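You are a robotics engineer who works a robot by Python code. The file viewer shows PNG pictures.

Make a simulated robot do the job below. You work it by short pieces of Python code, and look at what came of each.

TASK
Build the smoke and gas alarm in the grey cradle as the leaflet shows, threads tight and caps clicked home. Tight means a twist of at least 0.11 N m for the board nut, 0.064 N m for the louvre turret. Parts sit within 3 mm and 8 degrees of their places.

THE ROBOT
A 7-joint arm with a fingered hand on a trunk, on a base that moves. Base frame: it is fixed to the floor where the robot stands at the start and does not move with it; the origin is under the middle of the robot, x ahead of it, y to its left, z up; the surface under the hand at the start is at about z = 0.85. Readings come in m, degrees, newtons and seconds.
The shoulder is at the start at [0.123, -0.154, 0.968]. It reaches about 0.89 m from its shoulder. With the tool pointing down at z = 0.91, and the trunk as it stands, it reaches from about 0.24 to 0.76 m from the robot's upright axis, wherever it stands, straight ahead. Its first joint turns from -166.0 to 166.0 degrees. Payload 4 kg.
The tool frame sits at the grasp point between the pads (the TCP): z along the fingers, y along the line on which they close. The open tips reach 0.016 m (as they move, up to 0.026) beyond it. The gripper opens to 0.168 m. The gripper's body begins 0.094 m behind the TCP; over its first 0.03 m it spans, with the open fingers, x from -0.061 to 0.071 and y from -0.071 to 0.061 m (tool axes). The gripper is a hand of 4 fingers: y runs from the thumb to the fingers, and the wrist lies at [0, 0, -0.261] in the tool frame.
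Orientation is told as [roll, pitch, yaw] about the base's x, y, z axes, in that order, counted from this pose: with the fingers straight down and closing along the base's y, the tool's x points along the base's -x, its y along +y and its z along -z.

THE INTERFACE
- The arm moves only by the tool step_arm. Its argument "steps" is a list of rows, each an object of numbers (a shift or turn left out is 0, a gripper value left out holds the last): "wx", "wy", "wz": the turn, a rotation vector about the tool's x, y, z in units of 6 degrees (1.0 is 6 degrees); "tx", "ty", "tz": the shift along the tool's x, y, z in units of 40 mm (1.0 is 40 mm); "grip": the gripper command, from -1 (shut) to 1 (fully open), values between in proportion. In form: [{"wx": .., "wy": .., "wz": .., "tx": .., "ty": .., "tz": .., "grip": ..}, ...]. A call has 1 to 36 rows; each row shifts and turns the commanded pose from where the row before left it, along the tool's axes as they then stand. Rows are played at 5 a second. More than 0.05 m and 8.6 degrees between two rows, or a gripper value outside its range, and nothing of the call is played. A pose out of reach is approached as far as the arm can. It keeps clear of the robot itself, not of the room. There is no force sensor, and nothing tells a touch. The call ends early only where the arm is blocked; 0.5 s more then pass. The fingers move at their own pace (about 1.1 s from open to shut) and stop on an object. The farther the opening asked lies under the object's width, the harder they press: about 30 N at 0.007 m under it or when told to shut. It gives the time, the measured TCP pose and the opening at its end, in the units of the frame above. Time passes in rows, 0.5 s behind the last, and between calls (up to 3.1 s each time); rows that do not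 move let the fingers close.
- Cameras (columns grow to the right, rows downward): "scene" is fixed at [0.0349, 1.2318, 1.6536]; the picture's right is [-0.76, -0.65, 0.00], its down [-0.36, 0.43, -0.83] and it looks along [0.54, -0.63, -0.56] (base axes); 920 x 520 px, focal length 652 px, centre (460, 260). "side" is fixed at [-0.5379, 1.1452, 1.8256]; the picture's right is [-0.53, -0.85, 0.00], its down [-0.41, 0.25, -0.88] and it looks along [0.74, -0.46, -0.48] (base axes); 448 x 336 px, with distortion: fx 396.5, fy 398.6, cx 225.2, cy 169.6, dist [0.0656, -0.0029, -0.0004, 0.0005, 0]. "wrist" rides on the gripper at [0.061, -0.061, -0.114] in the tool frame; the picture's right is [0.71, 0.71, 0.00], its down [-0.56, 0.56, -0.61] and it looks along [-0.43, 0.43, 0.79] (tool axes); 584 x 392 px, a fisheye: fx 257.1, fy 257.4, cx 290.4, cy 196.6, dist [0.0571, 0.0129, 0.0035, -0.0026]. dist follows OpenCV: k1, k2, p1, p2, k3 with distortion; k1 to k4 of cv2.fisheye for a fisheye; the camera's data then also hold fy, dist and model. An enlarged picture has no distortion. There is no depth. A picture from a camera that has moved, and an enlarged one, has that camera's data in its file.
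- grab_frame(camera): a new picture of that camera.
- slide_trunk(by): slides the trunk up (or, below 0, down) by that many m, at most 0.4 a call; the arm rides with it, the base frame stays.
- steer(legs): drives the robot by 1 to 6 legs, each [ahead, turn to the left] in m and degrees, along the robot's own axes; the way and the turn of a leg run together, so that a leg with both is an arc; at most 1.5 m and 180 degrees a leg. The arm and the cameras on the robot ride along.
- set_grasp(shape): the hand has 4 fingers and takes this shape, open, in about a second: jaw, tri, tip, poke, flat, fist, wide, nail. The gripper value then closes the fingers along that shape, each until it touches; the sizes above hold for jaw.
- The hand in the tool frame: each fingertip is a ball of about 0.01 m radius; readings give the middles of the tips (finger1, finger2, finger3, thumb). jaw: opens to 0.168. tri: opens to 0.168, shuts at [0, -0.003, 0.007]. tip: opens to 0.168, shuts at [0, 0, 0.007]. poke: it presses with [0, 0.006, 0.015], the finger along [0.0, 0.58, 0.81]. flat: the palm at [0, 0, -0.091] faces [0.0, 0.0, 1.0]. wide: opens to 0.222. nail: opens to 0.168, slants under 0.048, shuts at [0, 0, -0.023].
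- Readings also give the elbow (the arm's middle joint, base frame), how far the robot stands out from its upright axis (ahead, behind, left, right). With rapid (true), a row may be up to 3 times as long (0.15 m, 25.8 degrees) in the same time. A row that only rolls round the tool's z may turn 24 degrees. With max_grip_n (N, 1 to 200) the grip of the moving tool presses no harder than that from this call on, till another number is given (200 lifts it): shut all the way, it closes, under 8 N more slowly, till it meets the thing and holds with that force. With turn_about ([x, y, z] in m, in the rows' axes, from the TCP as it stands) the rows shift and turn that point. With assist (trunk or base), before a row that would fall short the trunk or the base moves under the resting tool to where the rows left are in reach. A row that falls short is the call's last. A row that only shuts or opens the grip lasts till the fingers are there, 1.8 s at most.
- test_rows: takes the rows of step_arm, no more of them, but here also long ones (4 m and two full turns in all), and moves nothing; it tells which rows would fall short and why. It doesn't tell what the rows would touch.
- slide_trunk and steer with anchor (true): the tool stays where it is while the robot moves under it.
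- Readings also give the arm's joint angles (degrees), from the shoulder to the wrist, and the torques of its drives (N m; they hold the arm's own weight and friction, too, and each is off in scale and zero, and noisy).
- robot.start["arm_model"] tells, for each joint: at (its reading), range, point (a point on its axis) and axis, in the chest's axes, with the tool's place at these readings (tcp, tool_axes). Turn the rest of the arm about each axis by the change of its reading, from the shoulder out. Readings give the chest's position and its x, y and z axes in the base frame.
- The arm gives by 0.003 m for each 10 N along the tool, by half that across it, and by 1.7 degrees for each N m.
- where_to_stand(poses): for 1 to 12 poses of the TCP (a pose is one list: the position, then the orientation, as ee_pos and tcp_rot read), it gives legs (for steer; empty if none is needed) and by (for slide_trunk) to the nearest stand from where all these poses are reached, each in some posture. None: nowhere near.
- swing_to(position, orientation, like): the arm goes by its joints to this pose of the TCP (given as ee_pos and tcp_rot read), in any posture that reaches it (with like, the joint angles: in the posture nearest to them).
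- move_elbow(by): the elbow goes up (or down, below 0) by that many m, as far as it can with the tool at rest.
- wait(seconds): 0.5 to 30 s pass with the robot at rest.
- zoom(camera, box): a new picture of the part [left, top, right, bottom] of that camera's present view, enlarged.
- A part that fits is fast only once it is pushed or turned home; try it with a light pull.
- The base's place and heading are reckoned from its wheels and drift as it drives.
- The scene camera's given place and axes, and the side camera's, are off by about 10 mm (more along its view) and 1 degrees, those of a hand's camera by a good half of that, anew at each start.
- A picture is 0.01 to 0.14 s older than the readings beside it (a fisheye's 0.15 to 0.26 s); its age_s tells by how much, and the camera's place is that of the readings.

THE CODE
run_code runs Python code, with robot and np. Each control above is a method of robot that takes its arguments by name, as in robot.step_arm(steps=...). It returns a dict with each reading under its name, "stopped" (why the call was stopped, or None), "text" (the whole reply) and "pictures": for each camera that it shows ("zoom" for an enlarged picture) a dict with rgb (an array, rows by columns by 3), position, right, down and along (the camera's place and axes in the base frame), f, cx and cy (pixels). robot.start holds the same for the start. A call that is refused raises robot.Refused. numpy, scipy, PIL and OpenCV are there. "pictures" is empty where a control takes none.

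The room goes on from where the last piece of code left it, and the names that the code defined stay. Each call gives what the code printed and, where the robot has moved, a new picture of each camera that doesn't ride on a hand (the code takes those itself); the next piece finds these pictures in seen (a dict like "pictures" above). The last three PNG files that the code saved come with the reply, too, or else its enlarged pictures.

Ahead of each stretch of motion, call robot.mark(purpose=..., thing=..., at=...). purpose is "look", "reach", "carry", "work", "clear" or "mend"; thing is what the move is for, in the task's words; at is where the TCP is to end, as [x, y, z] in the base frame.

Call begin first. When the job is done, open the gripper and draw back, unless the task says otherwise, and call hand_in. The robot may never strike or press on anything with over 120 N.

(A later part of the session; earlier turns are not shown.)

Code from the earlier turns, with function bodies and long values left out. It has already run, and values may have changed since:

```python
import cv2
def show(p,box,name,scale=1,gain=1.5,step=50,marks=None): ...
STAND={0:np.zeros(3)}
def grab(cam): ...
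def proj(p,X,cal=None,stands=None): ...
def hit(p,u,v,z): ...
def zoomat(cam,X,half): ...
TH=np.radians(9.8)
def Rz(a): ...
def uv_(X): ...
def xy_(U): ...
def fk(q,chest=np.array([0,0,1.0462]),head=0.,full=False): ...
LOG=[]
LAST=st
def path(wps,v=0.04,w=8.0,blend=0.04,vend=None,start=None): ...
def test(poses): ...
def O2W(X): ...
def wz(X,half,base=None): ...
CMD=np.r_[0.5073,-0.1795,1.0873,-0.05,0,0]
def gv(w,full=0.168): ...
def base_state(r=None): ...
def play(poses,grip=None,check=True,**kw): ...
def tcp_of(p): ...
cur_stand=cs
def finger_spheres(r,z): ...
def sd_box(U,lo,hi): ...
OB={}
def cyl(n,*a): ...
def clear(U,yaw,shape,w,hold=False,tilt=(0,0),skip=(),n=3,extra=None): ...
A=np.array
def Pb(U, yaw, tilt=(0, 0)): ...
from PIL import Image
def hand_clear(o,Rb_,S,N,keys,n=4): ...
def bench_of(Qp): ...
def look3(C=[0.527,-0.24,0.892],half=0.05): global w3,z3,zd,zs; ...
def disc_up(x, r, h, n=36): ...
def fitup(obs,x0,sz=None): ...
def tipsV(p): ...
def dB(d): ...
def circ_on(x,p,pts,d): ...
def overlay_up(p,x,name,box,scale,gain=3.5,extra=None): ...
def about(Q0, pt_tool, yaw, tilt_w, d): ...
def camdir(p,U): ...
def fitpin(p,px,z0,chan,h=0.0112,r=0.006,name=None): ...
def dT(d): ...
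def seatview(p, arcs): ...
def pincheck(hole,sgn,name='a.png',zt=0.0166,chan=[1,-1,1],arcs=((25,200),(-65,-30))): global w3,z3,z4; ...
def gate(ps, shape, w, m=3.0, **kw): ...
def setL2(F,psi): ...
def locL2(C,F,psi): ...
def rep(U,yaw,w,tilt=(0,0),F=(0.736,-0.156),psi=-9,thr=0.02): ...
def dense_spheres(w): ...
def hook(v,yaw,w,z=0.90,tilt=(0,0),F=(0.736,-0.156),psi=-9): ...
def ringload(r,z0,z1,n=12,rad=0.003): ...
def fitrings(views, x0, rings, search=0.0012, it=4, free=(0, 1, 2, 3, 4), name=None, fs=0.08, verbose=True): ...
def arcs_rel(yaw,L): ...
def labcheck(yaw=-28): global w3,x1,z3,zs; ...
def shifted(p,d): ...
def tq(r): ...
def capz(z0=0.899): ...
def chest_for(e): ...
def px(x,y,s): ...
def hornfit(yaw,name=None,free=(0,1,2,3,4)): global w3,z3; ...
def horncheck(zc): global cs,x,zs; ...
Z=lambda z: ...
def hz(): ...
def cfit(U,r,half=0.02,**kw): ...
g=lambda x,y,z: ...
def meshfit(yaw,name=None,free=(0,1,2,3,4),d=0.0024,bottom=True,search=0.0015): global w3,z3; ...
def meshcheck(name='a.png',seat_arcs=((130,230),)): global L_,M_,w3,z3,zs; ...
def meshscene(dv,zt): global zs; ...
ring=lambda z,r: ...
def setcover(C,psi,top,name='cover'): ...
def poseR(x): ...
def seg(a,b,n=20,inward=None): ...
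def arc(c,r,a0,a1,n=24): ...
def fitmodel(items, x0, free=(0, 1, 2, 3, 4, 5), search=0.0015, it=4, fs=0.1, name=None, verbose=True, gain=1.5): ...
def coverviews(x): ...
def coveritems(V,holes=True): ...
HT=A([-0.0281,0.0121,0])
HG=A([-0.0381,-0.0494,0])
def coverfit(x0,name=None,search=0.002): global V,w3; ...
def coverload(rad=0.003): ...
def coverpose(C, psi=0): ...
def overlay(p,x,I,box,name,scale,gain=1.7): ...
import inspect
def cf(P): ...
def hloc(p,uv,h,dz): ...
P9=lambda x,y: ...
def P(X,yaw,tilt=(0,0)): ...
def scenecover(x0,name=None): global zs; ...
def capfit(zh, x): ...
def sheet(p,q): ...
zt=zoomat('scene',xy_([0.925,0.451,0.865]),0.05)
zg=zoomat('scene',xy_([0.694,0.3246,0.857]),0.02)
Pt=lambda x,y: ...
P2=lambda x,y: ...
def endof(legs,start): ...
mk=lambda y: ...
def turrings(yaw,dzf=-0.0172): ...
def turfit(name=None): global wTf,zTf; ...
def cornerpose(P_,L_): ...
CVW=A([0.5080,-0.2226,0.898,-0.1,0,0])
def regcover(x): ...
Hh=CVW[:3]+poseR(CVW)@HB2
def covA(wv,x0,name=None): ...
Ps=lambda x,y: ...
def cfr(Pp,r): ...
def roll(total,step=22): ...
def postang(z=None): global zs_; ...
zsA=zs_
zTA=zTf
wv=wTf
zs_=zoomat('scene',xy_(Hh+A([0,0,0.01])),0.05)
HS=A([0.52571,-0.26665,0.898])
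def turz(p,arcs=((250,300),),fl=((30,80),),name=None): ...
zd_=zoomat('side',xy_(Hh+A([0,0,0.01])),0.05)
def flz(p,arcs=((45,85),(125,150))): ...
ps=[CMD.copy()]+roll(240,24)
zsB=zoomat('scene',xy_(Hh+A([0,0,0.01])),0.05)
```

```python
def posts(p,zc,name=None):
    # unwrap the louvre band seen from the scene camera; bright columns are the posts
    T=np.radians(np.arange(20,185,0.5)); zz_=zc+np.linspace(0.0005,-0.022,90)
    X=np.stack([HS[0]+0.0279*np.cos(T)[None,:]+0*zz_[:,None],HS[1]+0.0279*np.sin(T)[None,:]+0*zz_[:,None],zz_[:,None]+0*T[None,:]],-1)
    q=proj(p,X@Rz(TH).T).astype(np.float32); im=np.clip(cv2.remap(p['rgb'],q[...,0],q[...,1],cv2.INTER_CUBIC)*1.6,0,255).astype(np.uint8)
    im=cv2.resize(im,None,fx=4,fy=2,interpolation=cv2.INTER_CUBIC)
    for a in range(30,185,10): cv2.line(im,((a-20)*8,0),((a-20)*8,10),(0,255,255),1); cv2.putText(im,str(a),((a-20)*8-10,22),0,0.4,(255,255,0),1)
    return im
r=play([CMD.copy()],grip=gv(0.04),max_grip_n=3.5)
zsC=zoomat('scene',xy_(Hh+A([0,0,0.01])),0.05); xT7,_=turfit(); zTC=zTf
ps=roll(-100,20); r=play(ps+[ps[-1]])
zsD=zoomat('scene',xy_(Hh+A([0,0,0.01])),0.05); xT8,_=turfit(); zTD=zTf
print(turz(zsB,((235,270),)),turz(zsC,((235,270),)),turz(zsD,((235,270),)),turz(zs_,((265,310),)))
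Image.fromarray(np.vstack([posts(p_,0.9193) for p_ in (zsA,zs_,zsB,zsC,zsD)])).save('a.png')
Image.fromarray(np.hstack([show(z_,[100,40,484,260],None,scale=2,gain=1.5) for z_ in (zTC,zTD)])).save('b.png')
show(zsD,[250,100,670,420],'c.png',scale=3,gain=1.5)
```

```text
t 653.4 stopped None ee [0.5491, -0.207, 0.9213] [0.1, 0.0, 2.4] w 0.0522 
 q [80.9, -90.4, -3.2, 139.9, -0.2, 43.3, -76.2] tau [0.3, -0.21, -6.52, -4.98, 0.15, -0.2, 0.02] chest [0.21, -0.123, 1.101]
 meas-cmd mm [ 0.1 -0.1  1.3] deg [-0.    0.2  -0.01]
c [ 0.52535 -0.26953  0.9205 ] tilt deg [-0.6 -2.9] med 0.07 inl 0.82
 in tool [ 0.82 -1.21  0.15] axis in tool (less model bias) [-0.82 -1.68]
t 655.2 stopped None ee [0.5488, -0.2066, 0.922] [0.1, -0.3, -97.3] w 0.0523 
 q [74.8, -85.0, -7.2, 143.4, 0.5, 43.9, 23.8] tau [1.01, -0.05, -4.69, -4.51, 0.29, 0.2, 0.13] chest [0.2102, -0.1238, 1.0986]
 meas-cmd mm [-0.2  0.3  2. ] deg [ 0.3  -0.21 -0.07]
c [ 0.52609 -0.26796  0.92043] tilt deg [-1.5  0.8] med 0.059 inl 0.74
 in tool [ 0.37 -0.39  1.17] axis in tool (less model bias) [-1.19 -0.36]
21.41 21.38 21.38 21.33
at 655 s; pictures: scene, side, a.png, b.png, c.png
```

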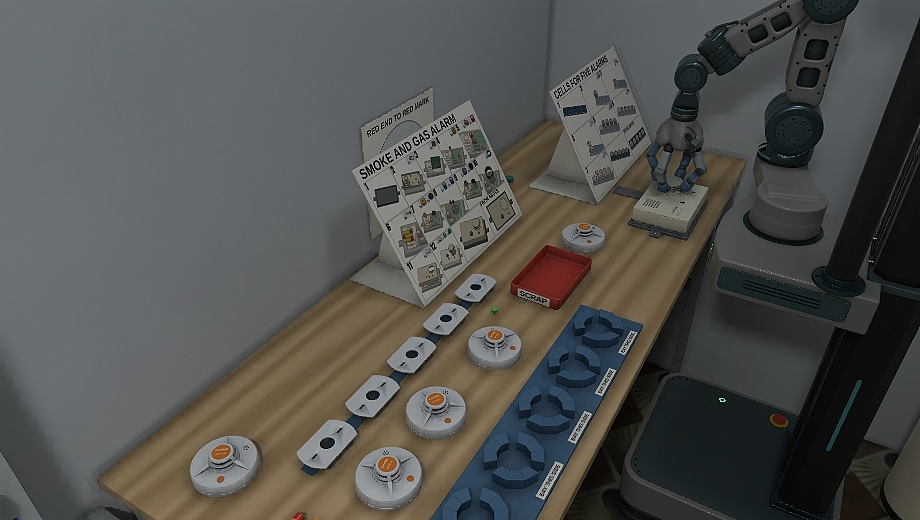

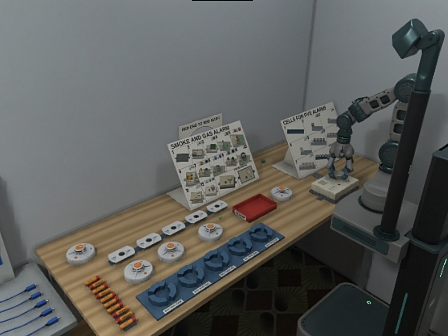

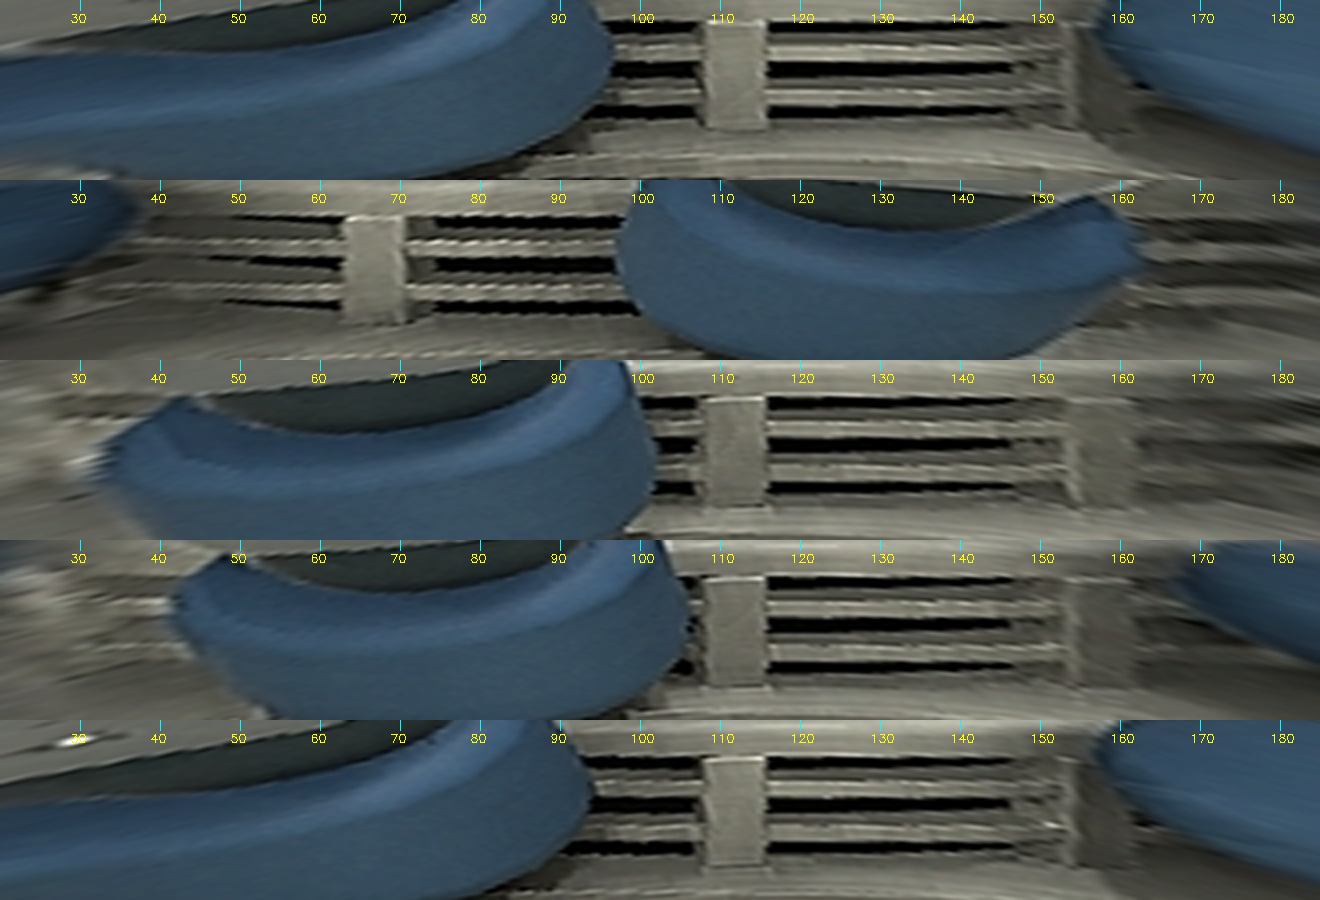

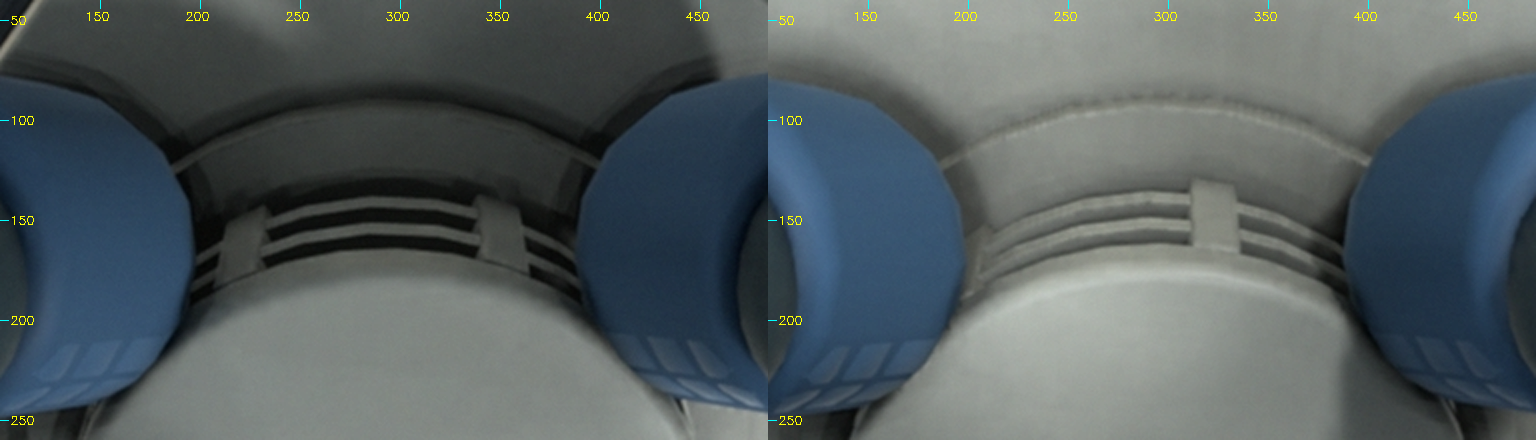

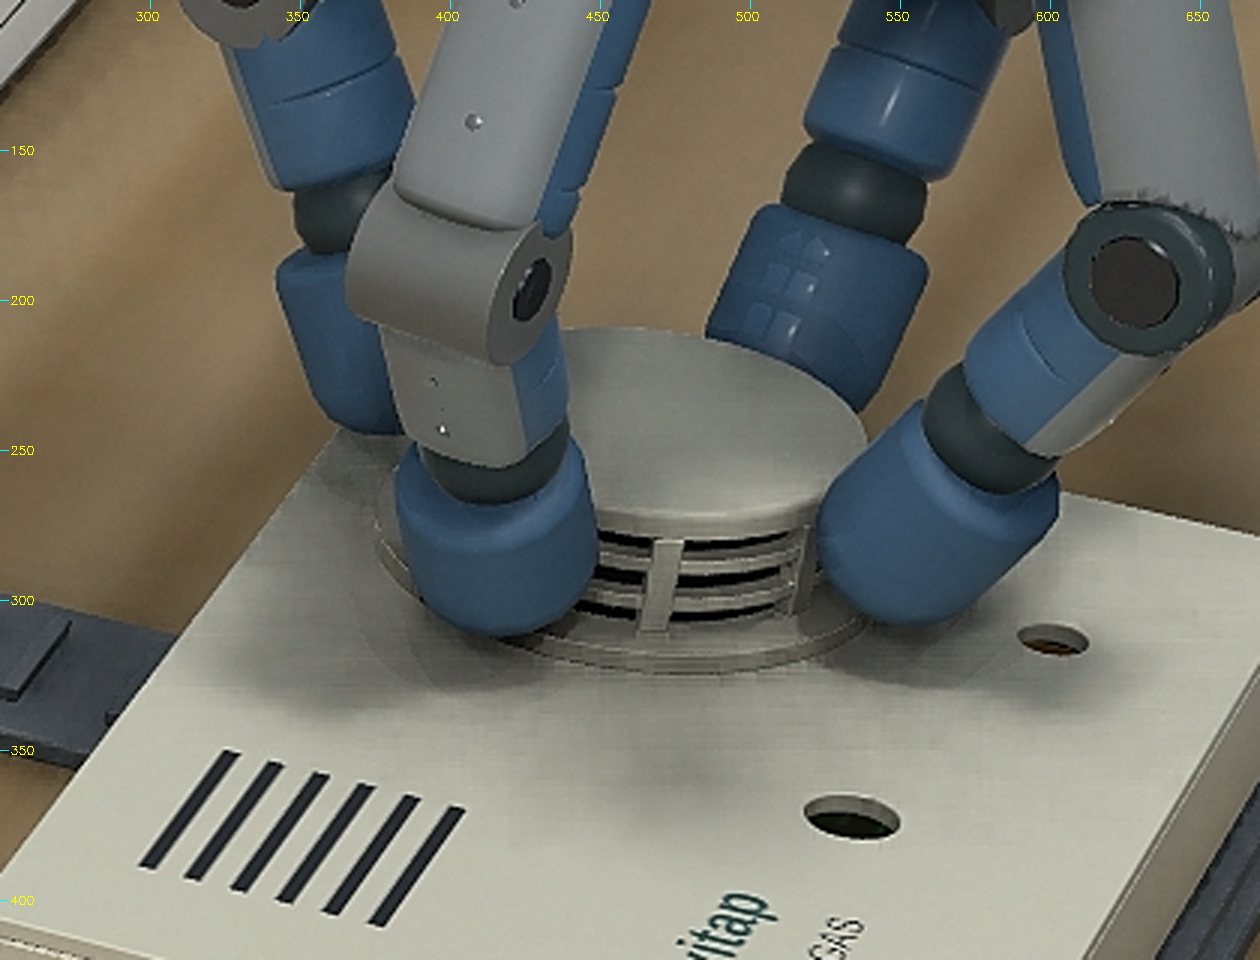

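```python
print('flange gap',flz(zsD,((95,135),)),flz(zsB,((95,150),)),flz(zsA,((95,135),)))
ps=[CMD.copy()]+roll(-24,8); r=play(ps+[ps[-1]],max_grip_n=6.5)
zsE=zoomat('scene',xy_(Hh+A([0,0,0.01])),0.05); xT9,_=turfit(); zTE=zTf
print(turz(zsE,((255,290),)))
Image.fromarray(np.vstack([posts(p_,0.9193) for p_ in (zsD,zsE)])).save('a.png')
Image.fromarray(np.hstack([show(z_,[100,40,484,260],None,scale=2,gain=1.5) for z_ in (zTD,zTE)])).save('b.png')
show(zsE,[250,100,670,420],'c.png',scale=3,gain=1.5)
print([l_['joint torques'][6] for l_ in LOG[-14:]])
```

```text
flange gap 2.46 2.35 1.99
t 656.6 stopped None ee [0.5486, -0.2066, 0.922] [0.2, -0.2, -120.7] w 0.053 
 q [73.5, -83.5, -7.9, 144.2, 0.3, 43.9, 47.1] tau [0.32, 1.1, -4.76, -4.94, 0.4, 0.08, 0.54] chest [0.2107, -0.1237, 1.0986]
 meas-cmd mm [-0.4  0.3  2. ] deg [ 0.9  -0.17 -0.08]
c [ 0.52641 -0.26707  0.9199 ] tilt deg [0.8 1.2] med 0.06 inl 0.82
 in tool [ 0.25 -0.09  1.01] axis in tool (less model bias) [-0.02  1.27]
21.53
[0.03, 0.0, 0.0, -0.04, 0.0, 0.03, 0.0, -0.02, -0.01, 0.06, 0.04, 0.02, 0.13, 0.54]
at 657 s; pictures: scene, side, a.png, b.png, c.png
```

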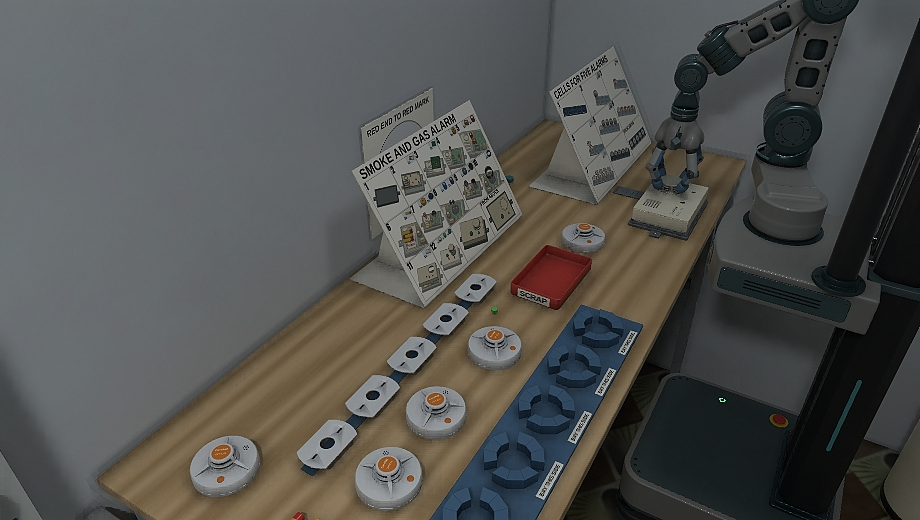

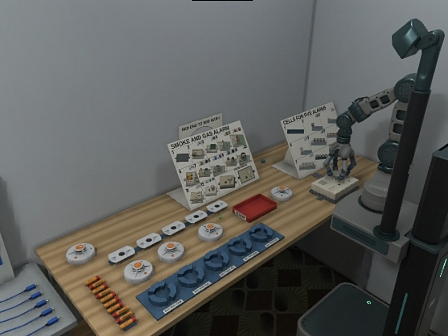

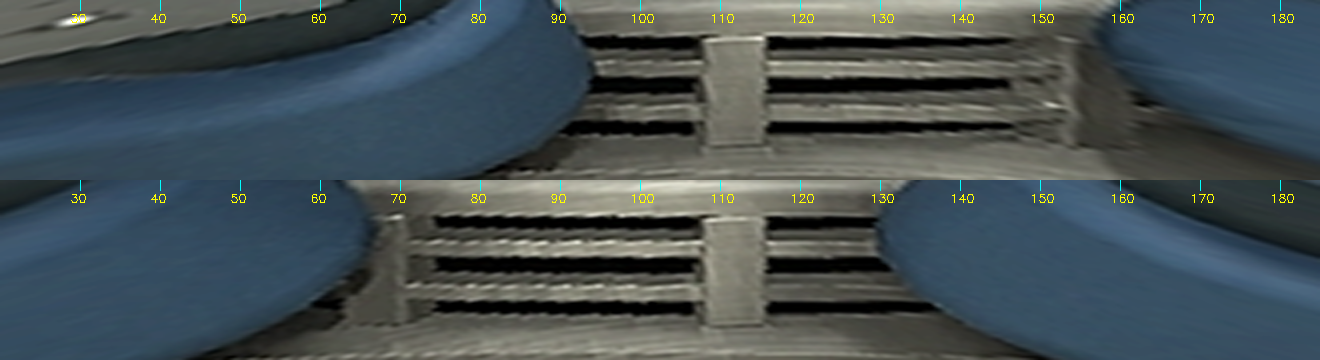

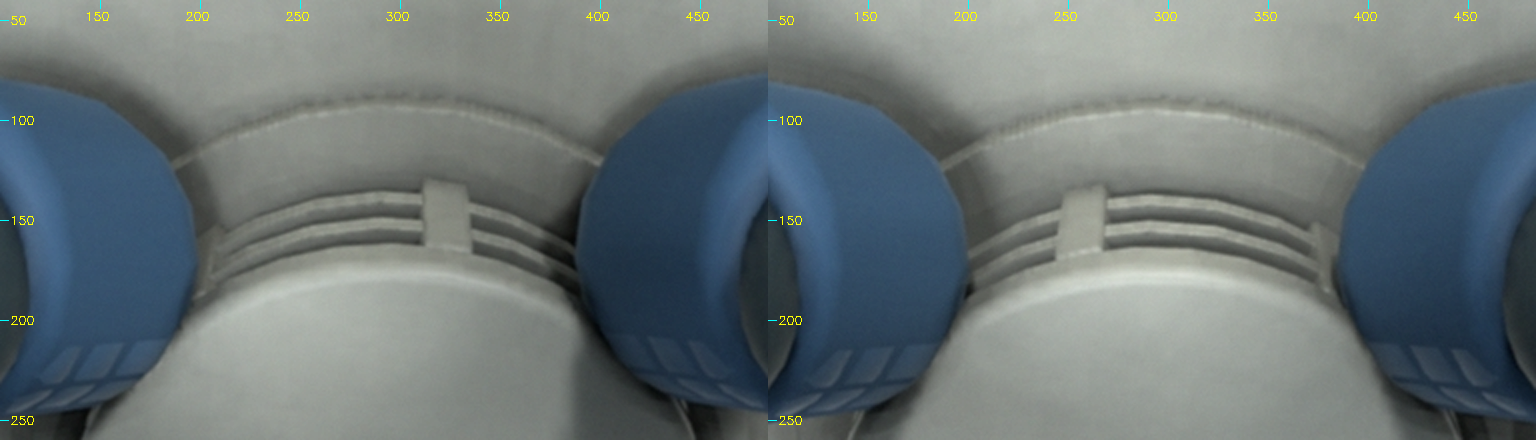

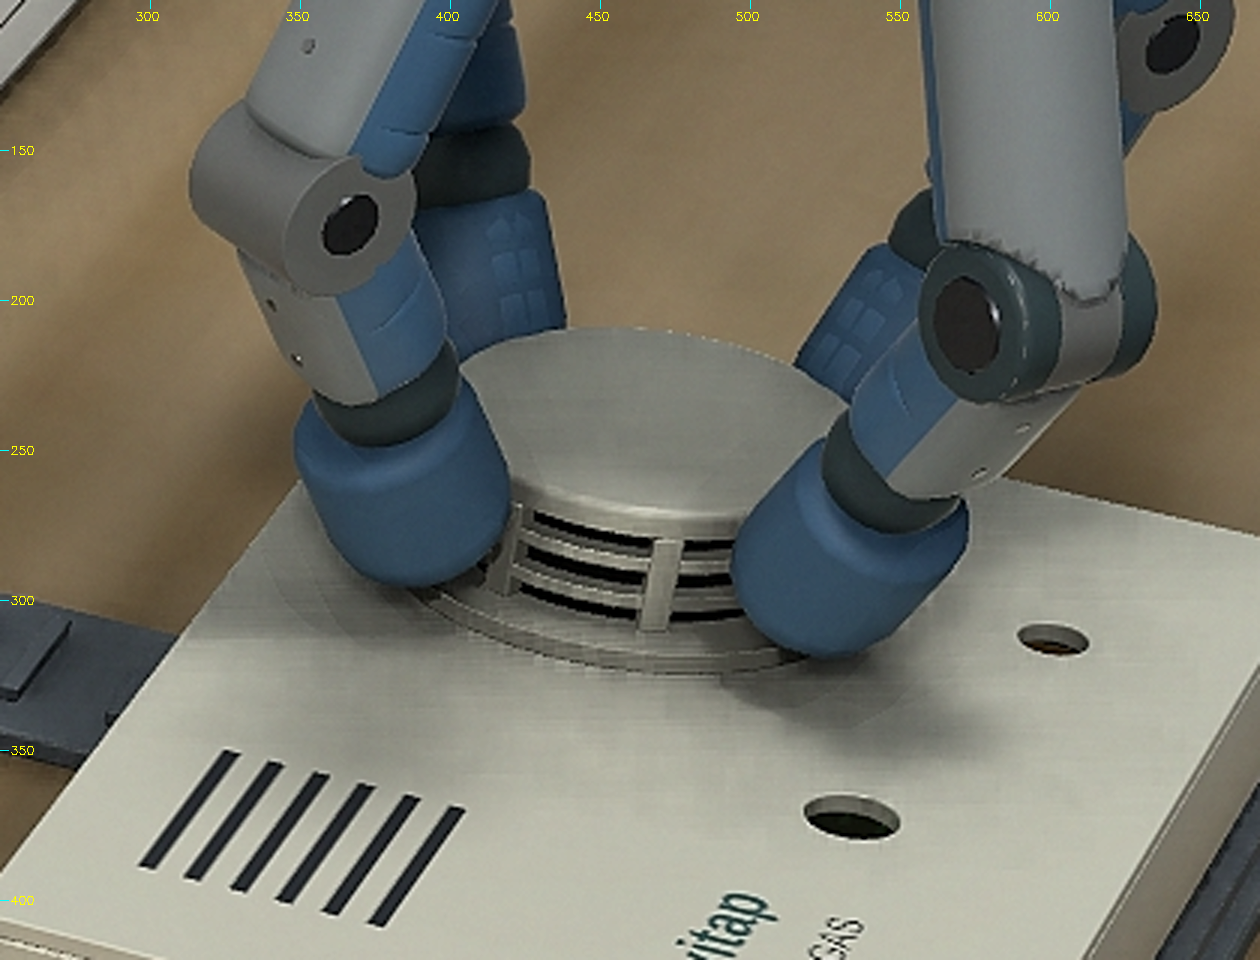

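```python
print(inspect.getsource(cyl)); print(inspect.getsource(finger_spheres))
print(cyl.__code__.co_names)
Pg=lambda x,y:((x+.5)/8-.5+380,(y+.5)/8-.5+200)
for nm,q_,z_ in (('stem near bottom',(652,683),0.8515),('stem L',(557,622),0.8515),('stem R',(748,625),0.8515),('top far',(657,301),0.8632),('L',(506,405),0.8625),('R',(808,405),0.8625),('head near bottom',(655,612),0.857)):
    print(nm,uv_(hit(zg,*Pg(*q_),z_)).round(5))
```

```text
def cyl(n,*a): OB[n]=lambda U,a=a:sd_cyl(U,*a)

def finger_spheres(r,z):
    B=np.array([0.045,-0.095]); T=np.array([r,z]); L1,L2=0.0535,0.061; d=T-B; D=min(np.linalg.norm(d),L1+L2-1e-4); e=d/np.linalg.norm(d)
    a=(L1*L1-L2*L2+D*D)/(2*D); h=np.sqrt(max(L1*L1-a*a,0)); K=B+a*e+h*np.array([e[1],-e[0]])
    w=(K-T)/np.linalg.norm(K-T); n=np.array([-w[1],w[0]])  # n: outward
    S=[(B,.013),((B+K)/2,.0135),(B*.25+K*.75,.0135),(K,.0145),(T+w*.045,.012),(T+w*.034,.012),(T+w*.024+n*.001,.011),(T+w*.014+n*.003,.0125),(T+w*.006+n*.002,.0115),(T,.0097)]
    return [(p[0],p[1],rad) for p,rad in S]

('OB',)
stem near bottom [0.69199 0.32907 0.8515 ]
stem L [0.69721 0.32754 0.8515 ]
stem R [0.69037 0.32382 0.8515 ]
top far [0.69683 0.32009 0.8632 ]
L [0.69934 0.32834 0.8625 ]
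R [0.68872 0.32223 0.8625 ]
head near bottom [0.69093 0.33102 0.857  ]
at 657 s; pictures: none, as the robot has not moved
```

```python
GR=A([0.6939,0.3255,0.8637])
for k_ in ('wallN','wallF','wallL','wallR','bayL','bayR','ribs','floor','pring','board','relay','rsock','csock','nut2','nut1','orangeS','redS','C1','C2s','C3s','piezoS','flange','boss','purpleS','purpleT','blueS','blueT','labS','hornS','meshS','green'): OB.pop(k_,None)
```

```text
(U, u, v, r, top, bot=0.8)
at 657 s; pictures: none, as the robot has not moved
```

```python
cyl('turB',Hh[0],Hh[1],0.028,0.9188); cyl('turF',Hh[0],Hh[1],0.034,0.9006)
HGw=CVW[:3]+poseR(CVW)@A(HG); HTw=CVW[:3]+poseR(CVW)@A(HT); print(HGw,HTw)
for yaw in (-130,-125,-120,-115,-110):
    print(yaw,[clear(HGw+A([0,0,0.0175]),yaw,'jaw',w_,skip=('cover',),n=1)[0] for w_ in (0.001,0.012,0.02)],clear(np.r_[GR[:2],0.8695],yaw,'jaw',0.028,n=1))
yawn=CMD[3]+np.degrees(STAND[cur_stand][2]); print('yaw now',yawn)
U0=bench_of(CMD)[0]
Qa=Pb(U0+A([0,0,0.03]),yawn)
wps=[Qa,Pb([0.56,-0.14,0.965],yawn),Pb([0.68,0.27,0.935],-120),Pb([GR[0],GR[1],0.893],-120)]
ps=path(wps,v=0.045,blend=0.03); ps=[CMD.copy()]+ps; print(len(ps))
ws=[0.07]*5+[max(0.028,0.07-0.012*i) for i in range(len(ps)-5)]
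gate(ps,'jaw',ws,m=2); _=test(ps)
```

```text
[ 0.46981384 -0.27193343  0.898     ] [ 0.47992116 -0.21045097  0.898     ]
-130 [(0.6, 'turB', 'f17'), (-2.4, 'turB', 'f17'), (-4.2, 'turB', 'f17')] [(-1.6, 'brk', 'f17')]
-125 [(2.1, 'turB', 'f17'), (-0.4, 'turB', 'f17'), (-1.8, 'turB', 'f17')] [(-0.0, 'brk', 'f27')]
-120 [(3.4, 'turB', 'f27'), (1.3, 'turB', 'f27'), (0.2, 'turB', 'f27')] [(-1.8, 'brk', 'f27')]
-115 [(1.8, 'turB', 'f27'), (-0.8, 'turB', 'f27'), (-2.3, 'turB', 'f27')] [(-3.2, 'brk', 'f27')]
-110 [(0.3, 'turB', 'f27'), (-2.8, 'turB', 'f27'), (-4.7, 'turB', 'f27')] [(-4.4, 'brk', 'f27')]
yaw now -118.31955442598638
18
clearance [(5.2, 'cover', 'f19', 0), (5.6, 'turB', 'th9', 0), (5.8, 'turF', 'th9', 0)]
every row is in reach
fingertips at the last pose, as now bent (base frame): [[0.667, 0.431, 0.888], [0.677, 0.384, 0.888], [0.629, 0.374, 0.888], [0.619, 0.422, 0.888]]
at 657 s; pictures: scene, side
```

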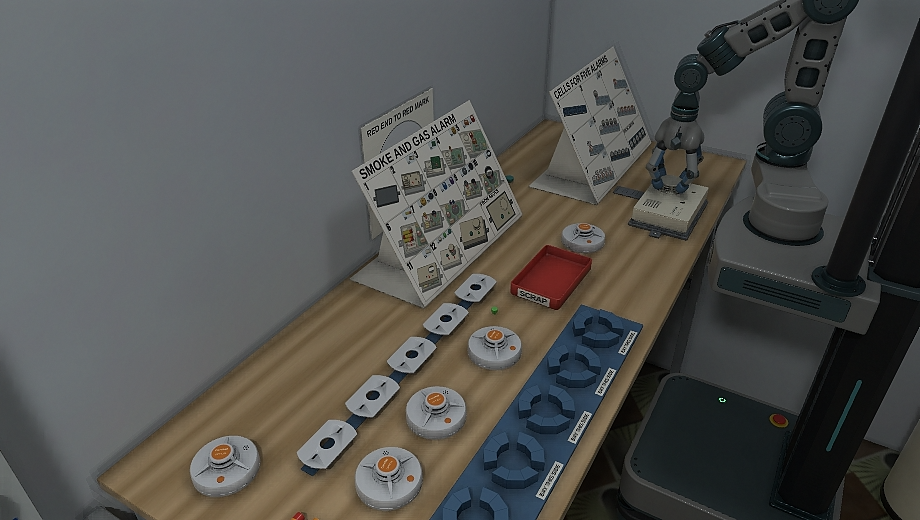

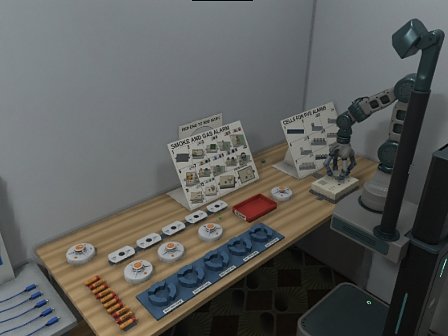

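```python
zg2=zoomat('scene',xy_([0.70,0.325,0.86]),0.11)
def tv(p,c,half,z,res):
    us=np.arange(c[0]+half,c[0]-half,-res); vs=np.arange(c[1]+half,c[1]-half,-res); V_,U_=np.meshgrid(vs,us); X=np.stack([U_,V_,z+0*U_],-1)@Rz(TH).T
    q=proj(p,X).astype(np.float32); im=np.clip(cv2.remap(p['rgb'],q[...,0],q[...,1],cv2.INTER_CUBIC)*1.5,0,255).astype(np.uint8)
    for u in np.arange(np.ceil((c[0]-half)*50)/50,c[0]+half,0.02): y=int((c[0]+half-u)/res); cv2.line(im,(0,y),(10,y),(0,255,255),1); cv2.putText(im,'%.2f'%u,(12,y+4),0,0.45,(255,255,0),1)
    for v in np.arange(np.ceil((c[1]-half)*50)/50,c[1]+half,0.02): x=int((c[1]+half-v)/res); cv2.line(im,(x,0),(x,10),(0,255,255),1); cv2.putText(im,'%.2f'%v,(x-15,24),0,0.45,(255,255,0),1)
    return im
Image.fromarray(tv(zg2,GR,0.14,0.8665,0.00025)).save('a.png')
for yaw in range(-180,0,10):
    print(yaw,'pick tip',clear(np.r_[GR[:2],0.8695],yaw,'tip',0.026,n=1),clear(np.r_[GR[:2],0.8695],yaw,'tip',0.012,hold=True,n=1),'jaw',clear(np.r_[GR[:2],0.8695],yaw,'jaw',0.022,n=1),'| hole tip',clear(HGw+A([0,0,0.0175]),yaw,'tip',0.02,hold=True,skip=('cover',),n=1))
```

```text
-180 pick tip [(-1.8, 'L1', 'f19')] [(-7.8, 'brk', 'f18')] jaw [(-5.3, 'brk', 'f17')] | hole tip [(3.3, 'turB', 'f17')]
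-170 pick tip [(-3.4, 'L1', 'f19')] [(-7.0, 'brk', 'f18')] jaw [(-5.6, 'brk', 'f17')] | hole tip [(-0.2, 'turB', 'f17')]
-160 pick tip [(-1.7, 'L1', 'f19')] [(-7.8, 'brk', 'f18')] jaw [(-5.3, 'brk', 'f17')] | hole tip [(-0.0, 'turB', 'f17')]
-150 pick tip [(3.2, 'L1', 'f19')] [(-12.2, 'brk', 'f19')] jaw [(-4.3, 'brk', 'f17')] | hole tip [(3.8, 'turB', 'f17')]
-140 pick tip [(-1.0, 'trayL', 'f39')] [(-12.7, 'brk', 'f19')] jaw [(-2.5, 'brk', 'f17')] | hole tip [(8.9, 'turF', 'f28')]
-130 pick tip [(-3.6, 'trayL', 'f39')] [(-12.7, 'brk', 'f19')] jaw [(0.2, 'brk', 'f17')] | hole tip [(5.4, 'turB', 'f27')]
-120 pick tip [(-1.2, 'brk', 'f27')] [(-13.3, 'trayL', 'f38')] jaw [(0.1, 'brk', 'f27')] | hole tip [(0.2, 'turB', 'f27')]
-110 pick tip [(-3.8, 'brk', 'f27')] [(-12.7, 'brk', 'f19')] jaw [(-2.6, 'brk', 'f27')] | hole tip [(-4.7, 'turB', 'f27')]
-100 pick tip [(-5.5, 'brk', 'f27')] [(-7.7, 'brk', 'f19')] jaw [(-4.4, 'brk', 'f27')] | hole tip [(-9.0, 'turB', 'f27')]
-90 pick tip [(-6.2, 'brk', 'f27')] [(-1.8, 'brk', 'f27')] jaw [(-5.3, 'brk', 'f27')] | hole tip [(-12.3, 'turB', 'f27')]
-80 pick tip [(-6.4, 'brk', 'f27')] [(-13.3, 'trayF', 'f38')] jaw [(-5.6, 'brk', 'f27')] | hole tip [(-13.2, 'turB', 'f27')]
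-70 pick tip [(-6.2, 'brk', 'f27')] [(-20.2, 'A4', 'f19')] jaw [(-5.3, 'brk', 'f27')] | hole tip [(-13.2, 'turB', 'f27')]
-60 pick tip [(-13.5, 'A4t', 'f18')] [(-20.3, 'A4t', 'f1b7')] jaw [(-4.3, 'brk', 'f27')] | hole tip [(-12.1, 'turB', 'f27')]
-50 pick tip [(-17.3, 'A4t', 'f19')] [(-30.4, 'A4t', 'f1b9')] jaw [(-2.5, 'brk', 'f27')] | hole tip [(-8.6, 'turB', 'f27')]
-40 pick tip [(-8.8, 'A4t', 'f17')] [(-20.2, 'A4', 'f19')] jaw [(0.2, 'brk', 'f27')] | hole tip [(-4.2, 'turB', 'f27')]
-30 pick tip [(-1.7, 'A4', 'f19')] [(-20.2, 'A4', 'f19')] jaw [(0.1, 'brk', 'f37')] | hole tip [(0.7, 'turB', 'f27')]
-20 pick tip [(6.1, 'A4', 'f19')] [(-12.7, 'brk', 'f39')] jaw [(-2.6, 'brk', 'f37')] | hole tip [(5.9, 'turB', 'f27')]
-10 pick tip [(2.9, 'L1', 'f39')] [(-12.0, 'brk', 'f39')] jaw [(-4.4, 'brk', 'f37')] | hole tip [(9.3, 'turF', 'f28')]
at 657 s; pictures: a.png
```

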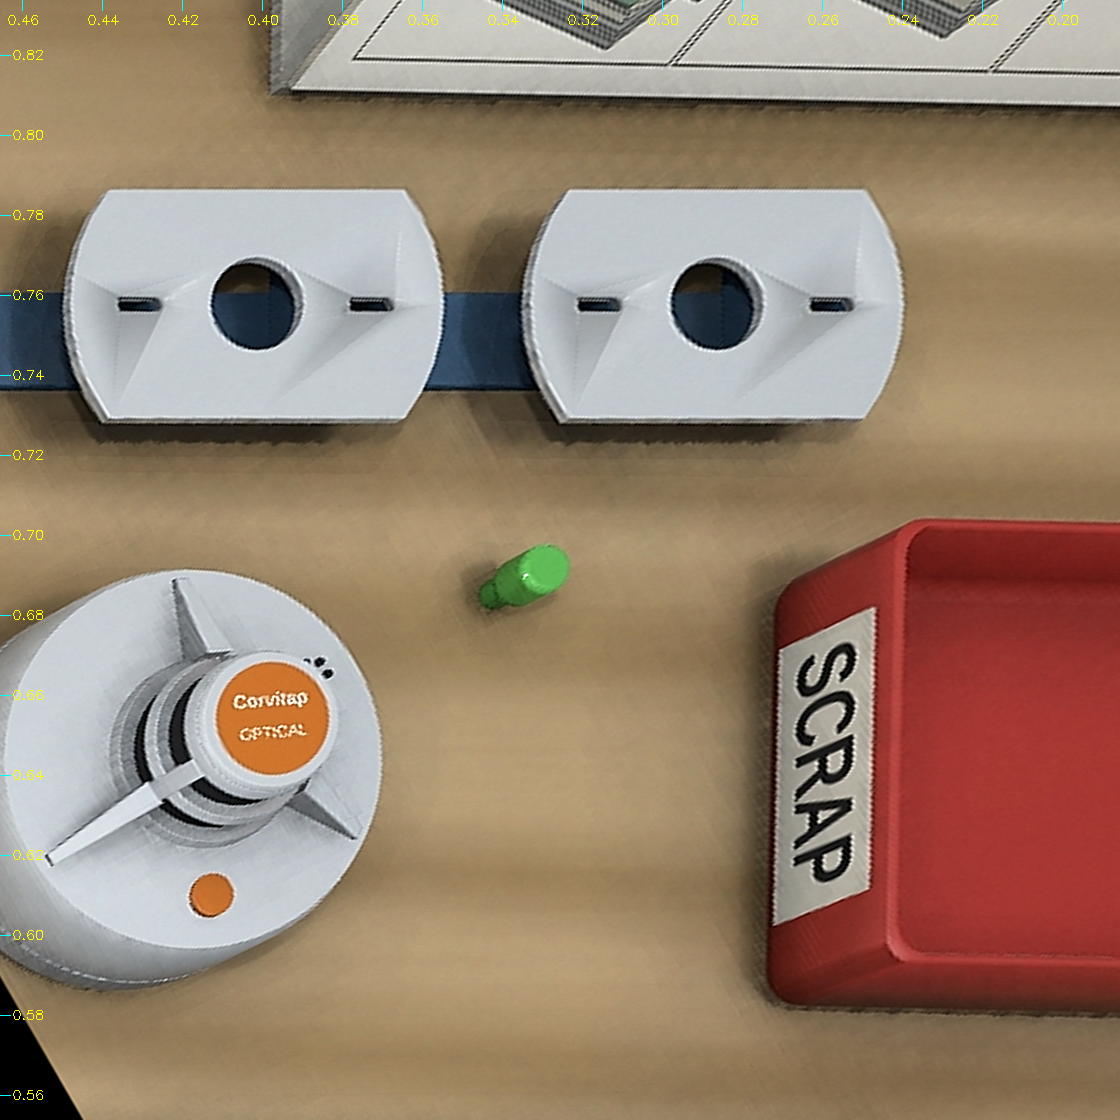

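```python
def brk(U):
    d=np.full(len(U),1.0)
    for vc in 0.2875+0.1145*np.arange(5):
        a=np.maximum(np.hypot(U[:,0]-0.758,U[:,1]-vc)-0.048,np.abs(U[:,0]-0.758)-0.0297); b=U[:,2]-0.8667
        d=np.minimum(d,np.hypot(np.maximum(a,0),np.maximum(b,0))+np.minimum(np.maximum(a,b),0))
    return d
OB['brk']=brk; OB['brkbase']=lambda U:sd_box(U,[0.74,0.25,0.8],[0.776,0.8,0.858])
for yaw in range(-150,-115,5): print(yaw,[clear(np.r_[GR[:2],0.8695],yaw,'jaw',w_,n=1)[0] for w_ in (0.022,0.026)])
YG=-138
wps=[Qa,Pb([0.56,-0.14,0.965],yawn-3),Pb([0.68,0.27,0.935],YG+2),Pb([GR[0],GR[1],0.892],YG)]
ps=path(wps,v=0.045,blend=0.03); ps=[CMD.copy()]+ps
ws=[0.07]*6+[max(0.025,0.07-0.012*i) for i in range(len(ps)-6)]
gate(ps,'jaw',ws,m=2)
k_=4; print([bench_of(p_)[0].round(3) for p_ in ps[:7]])
```

```text
-150 [(0.6, 'brk', 'f17'), (0.3, 'brk', 'f17')]
-145 [(3.1, 'brk', 'f17'), (2.8, 'brk', 'f17')]
-140 [(5.6, 'brk', 'f17'), (5.5, 'brk', 'f17')]
-135 [(4.9, 'brk', 'f27'), (3.9, 'brk', 'f27')]
-130 [(2.8, 'brk', 'f27'), (1.7, 'brk', 'f27')]
-125 [(1.0, 'brk', 'f27'), (-0.2, 'brk', 'f27')]
-120 [(-0.7, 'brk', 'f27'), (-1.9, 'brk', 'f27')]
clearance [(5.2, 'cover', 'f19', 0), (5.6, 'turB', 'th9', 0), (5.8, 'turF', 'th9', 0)]
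[array([ 0.526, -0.269,  0.92 ]), array([ 0.526, -0.269,  0.937]), array([ 0.533, -0.242,  0.953]), array([ 0.544, -0.201,  0.958]), array([ 0.555, -0.159,  0.963]), array([ 0.566, -0.118,  0.963]), array([ 0.579, -0.077,  0.96 ])]
at 657 s; pictures: none, as the robot has not moved
```

```python
robot.mark(purpose='clear',thing='louvre turret',at=[float(a) for a in xy_(U0)])
r=play(ps[:1],grip=gv(0.07),quiet=True)
robot.mark(purpose='reach',thing='green light pipe',at=[float(a) for a in xy_([GR[0],GR[1],0.87])])
r=play(ps[1:]+[ps[-1]],grip=[gv(w_) for w_ in ws[1:]+[ws[-1]]])
print(LAST['fingertips'])
wG=grab('wrist'); show(wG,[0,0,584,392],'a.png',scale=2,gain=1.2)
zG=wz(xy_(GR-A([0,0,0.004])),0.03,wG); show(zG,[0,0,2000,2000],'b.png',scale=2,gain=1.3)
zsF=zoomat('scene',xy_(Hh+A([0,0,0.01])),0.05); show(zsF,[250,100,670,420],'c.png',scale=3,gain=1.5); print(turz(zsF,((255,290),)))
```

```text
t 661.6 stopped None ee [0.6464, 0.4035, 0.8922] [0.1, 0.1, -141.1] w 0.0258 
 q [-7.5, -51.5, 58.0, 49.9, 0.1, 72.1, 116.6] tau [0.65, -0.03, -18.3, -6.23, 0.07, -0.16, -0.06] chest [0.2101, -0.1223, 1.0984]
 meas-cmd mm [-1.8  0.9  0.2] deg [ 0.18 -0.02 -0.14]
[[0.0221, -0.0003, 0.0076], [0.0, 0.0217, 0.0071], [-0.0217, -0.0001, 0.007], [0.0002, -0.0218, 0.0063]]
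21.35
at 662 s; pictures: scene, side, a.png, b.png, c.png
```

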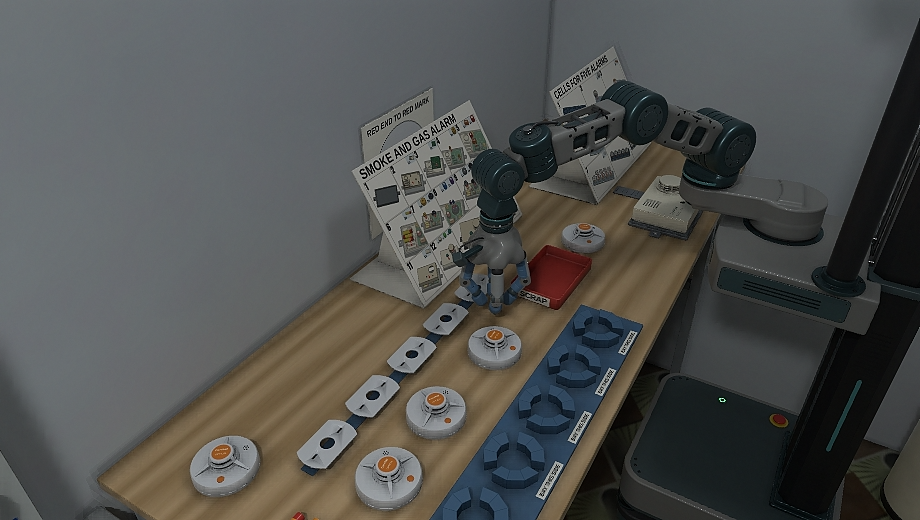

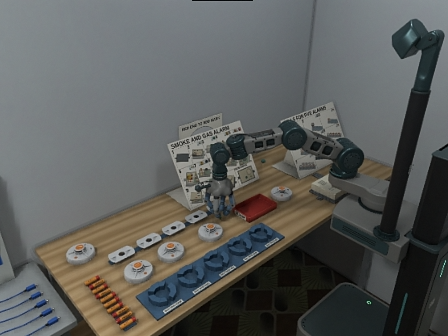

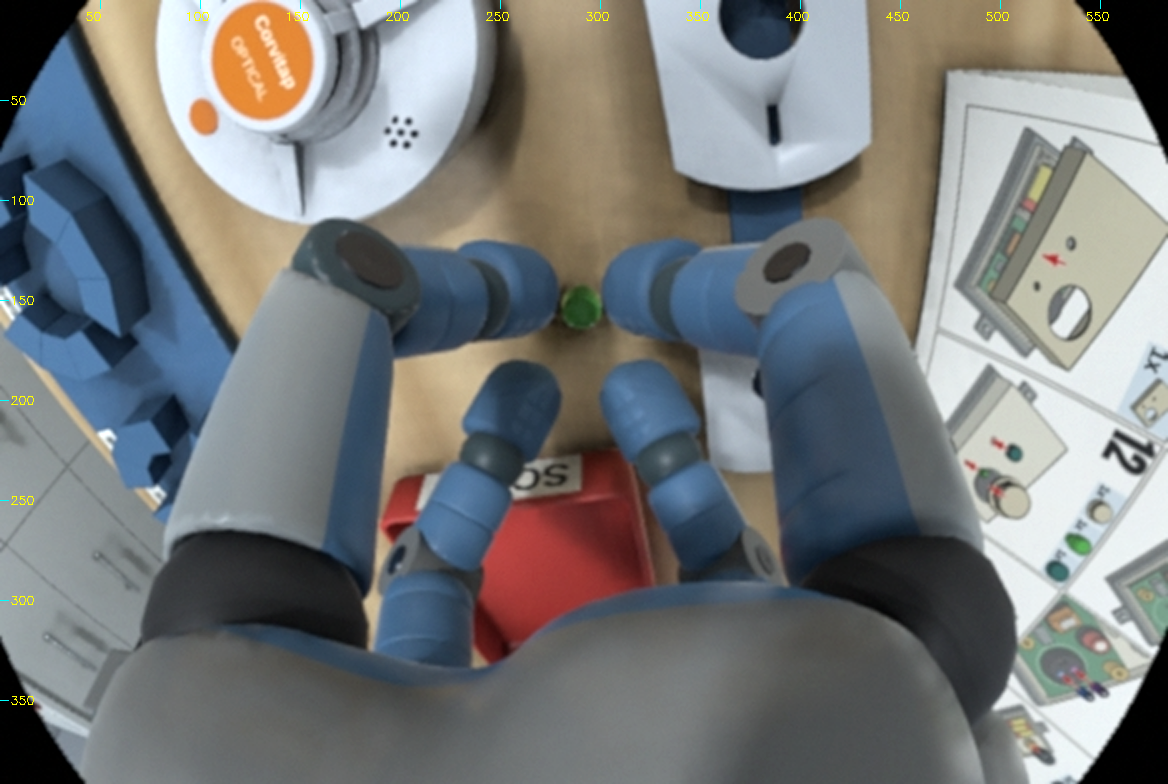

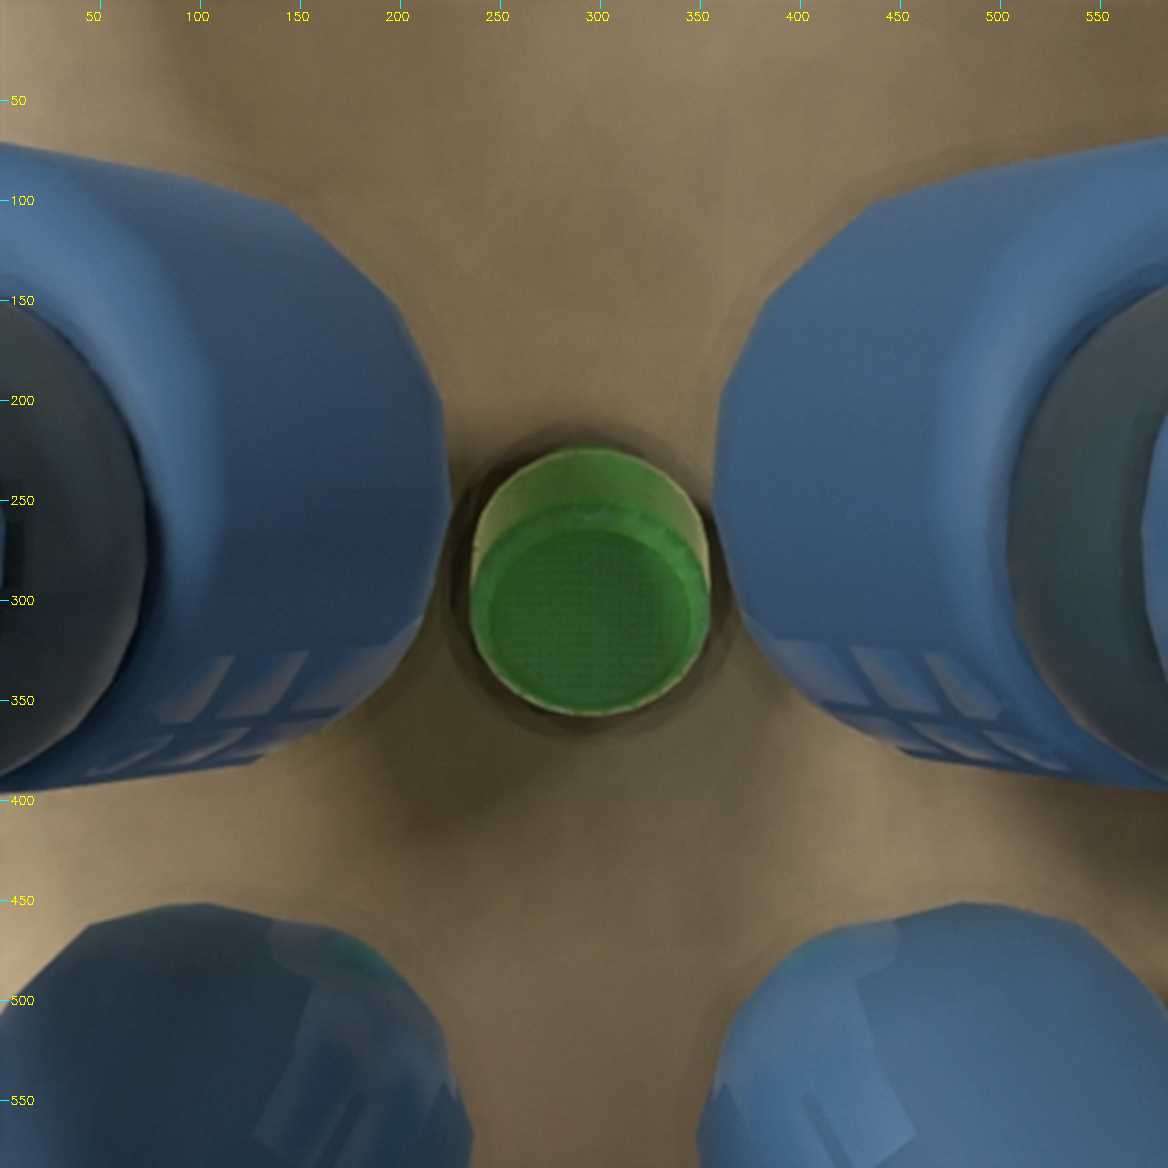

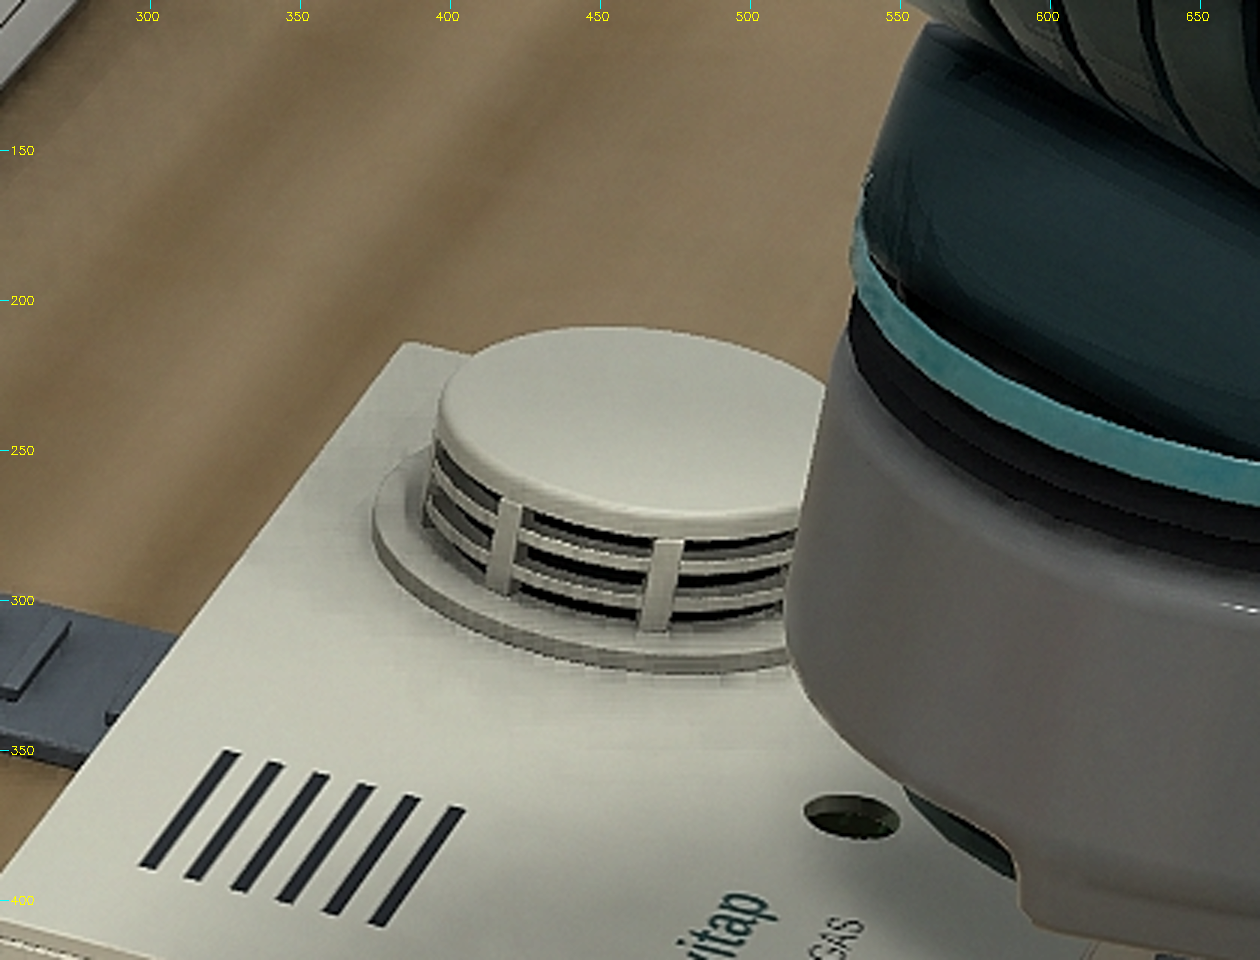

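```python
c_,h_=base_state(); X_,R_,pts_,ax_=fk(A(LAST['joint angles']),c_,h_,True); print([uv_(O2W(p_)).round(3) for p_ in pts_[:4]])
zk=zoomat('scene',xy_([0.42,-0.14,0.93]),0.13); 
J2p=uv_(O2W(pts_[1])); M=[]
for z_ in (0.90,0.92,0.94,0.96):
    M+=[proj(zk,xy_([J2p[0]+0.055*np.cos(a),J2p[1]+0.055*np.sin(a),z_])) for a in np.radians(np.arange(20,200,10))]
show(zk,[0,0,2000,2000],'a.png',scale=1.6,gain=1.5,marks=M)
zk2=zoomat('side',xy_([0.42,-0.14,0.93]),0.13); M=[]
for z_ in (0.90,0.92,0.94,0.96):
    M+=[proj(zk2,xy_([J2p[0]+0.055*np.cos(a),J2p[1]+0.055*np.sin(a),z_])) for a in np.radians(np.arange(20,200,10))]
show(zk2,[0,0,2000,2000],'b.png',scale=3,gain=1.5,marks=M)
gp=[(470,610),(485,662),(530,703),(590,717),(650,703),(695,662),(711,605)]; gb=[(480,515),(520,468),(588,446),(655,467),(698,515)]
for z_ in (0.8605,0.8625,0.8645): print(z_,cf(A([uv_(hit(zG,*px(*q_,2),z_))[:2] for q_ in gp])),cf(A([uv_(hit(zG,*px(*q_,2),z_-0.0055))[:2] for q_ in gb])))
t_,Rt_=tcp_of(wG); print(uv_(t_),bench_of(CMD)[0])
```

```text
[array([ 0.259, -0.146,  0.939]), array([ 0.424, -0.124,  1.019]), array([ 0.424, -0.124,  1.098]), array([0.547, 0.083, 1.207])]
0.8605 (array([0.69394253, 0.32539099]), np.float64(0.006286748457285514)) (array([0.69398987, 0.32591316]), np.float64(0.00620754899016253))
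0.8625 (array([0.69417703, 0.32645335]), np.float64(0.006200815416099013)) (array([0.69421525, 0.32693016]), np.float64(0.006125772460407937))
0.8645 (array([0.69441154, 0.32751571]), np.float64(0.006114882374981002)) (array([0.69444064, 0.32794715]), np.float64(0.0060439959308522745))
[0.69408329 0.32790595 0.89221899] [0.6939 0.3255 0.892 ]
at 662 s; pictures: a.png, b.png
```

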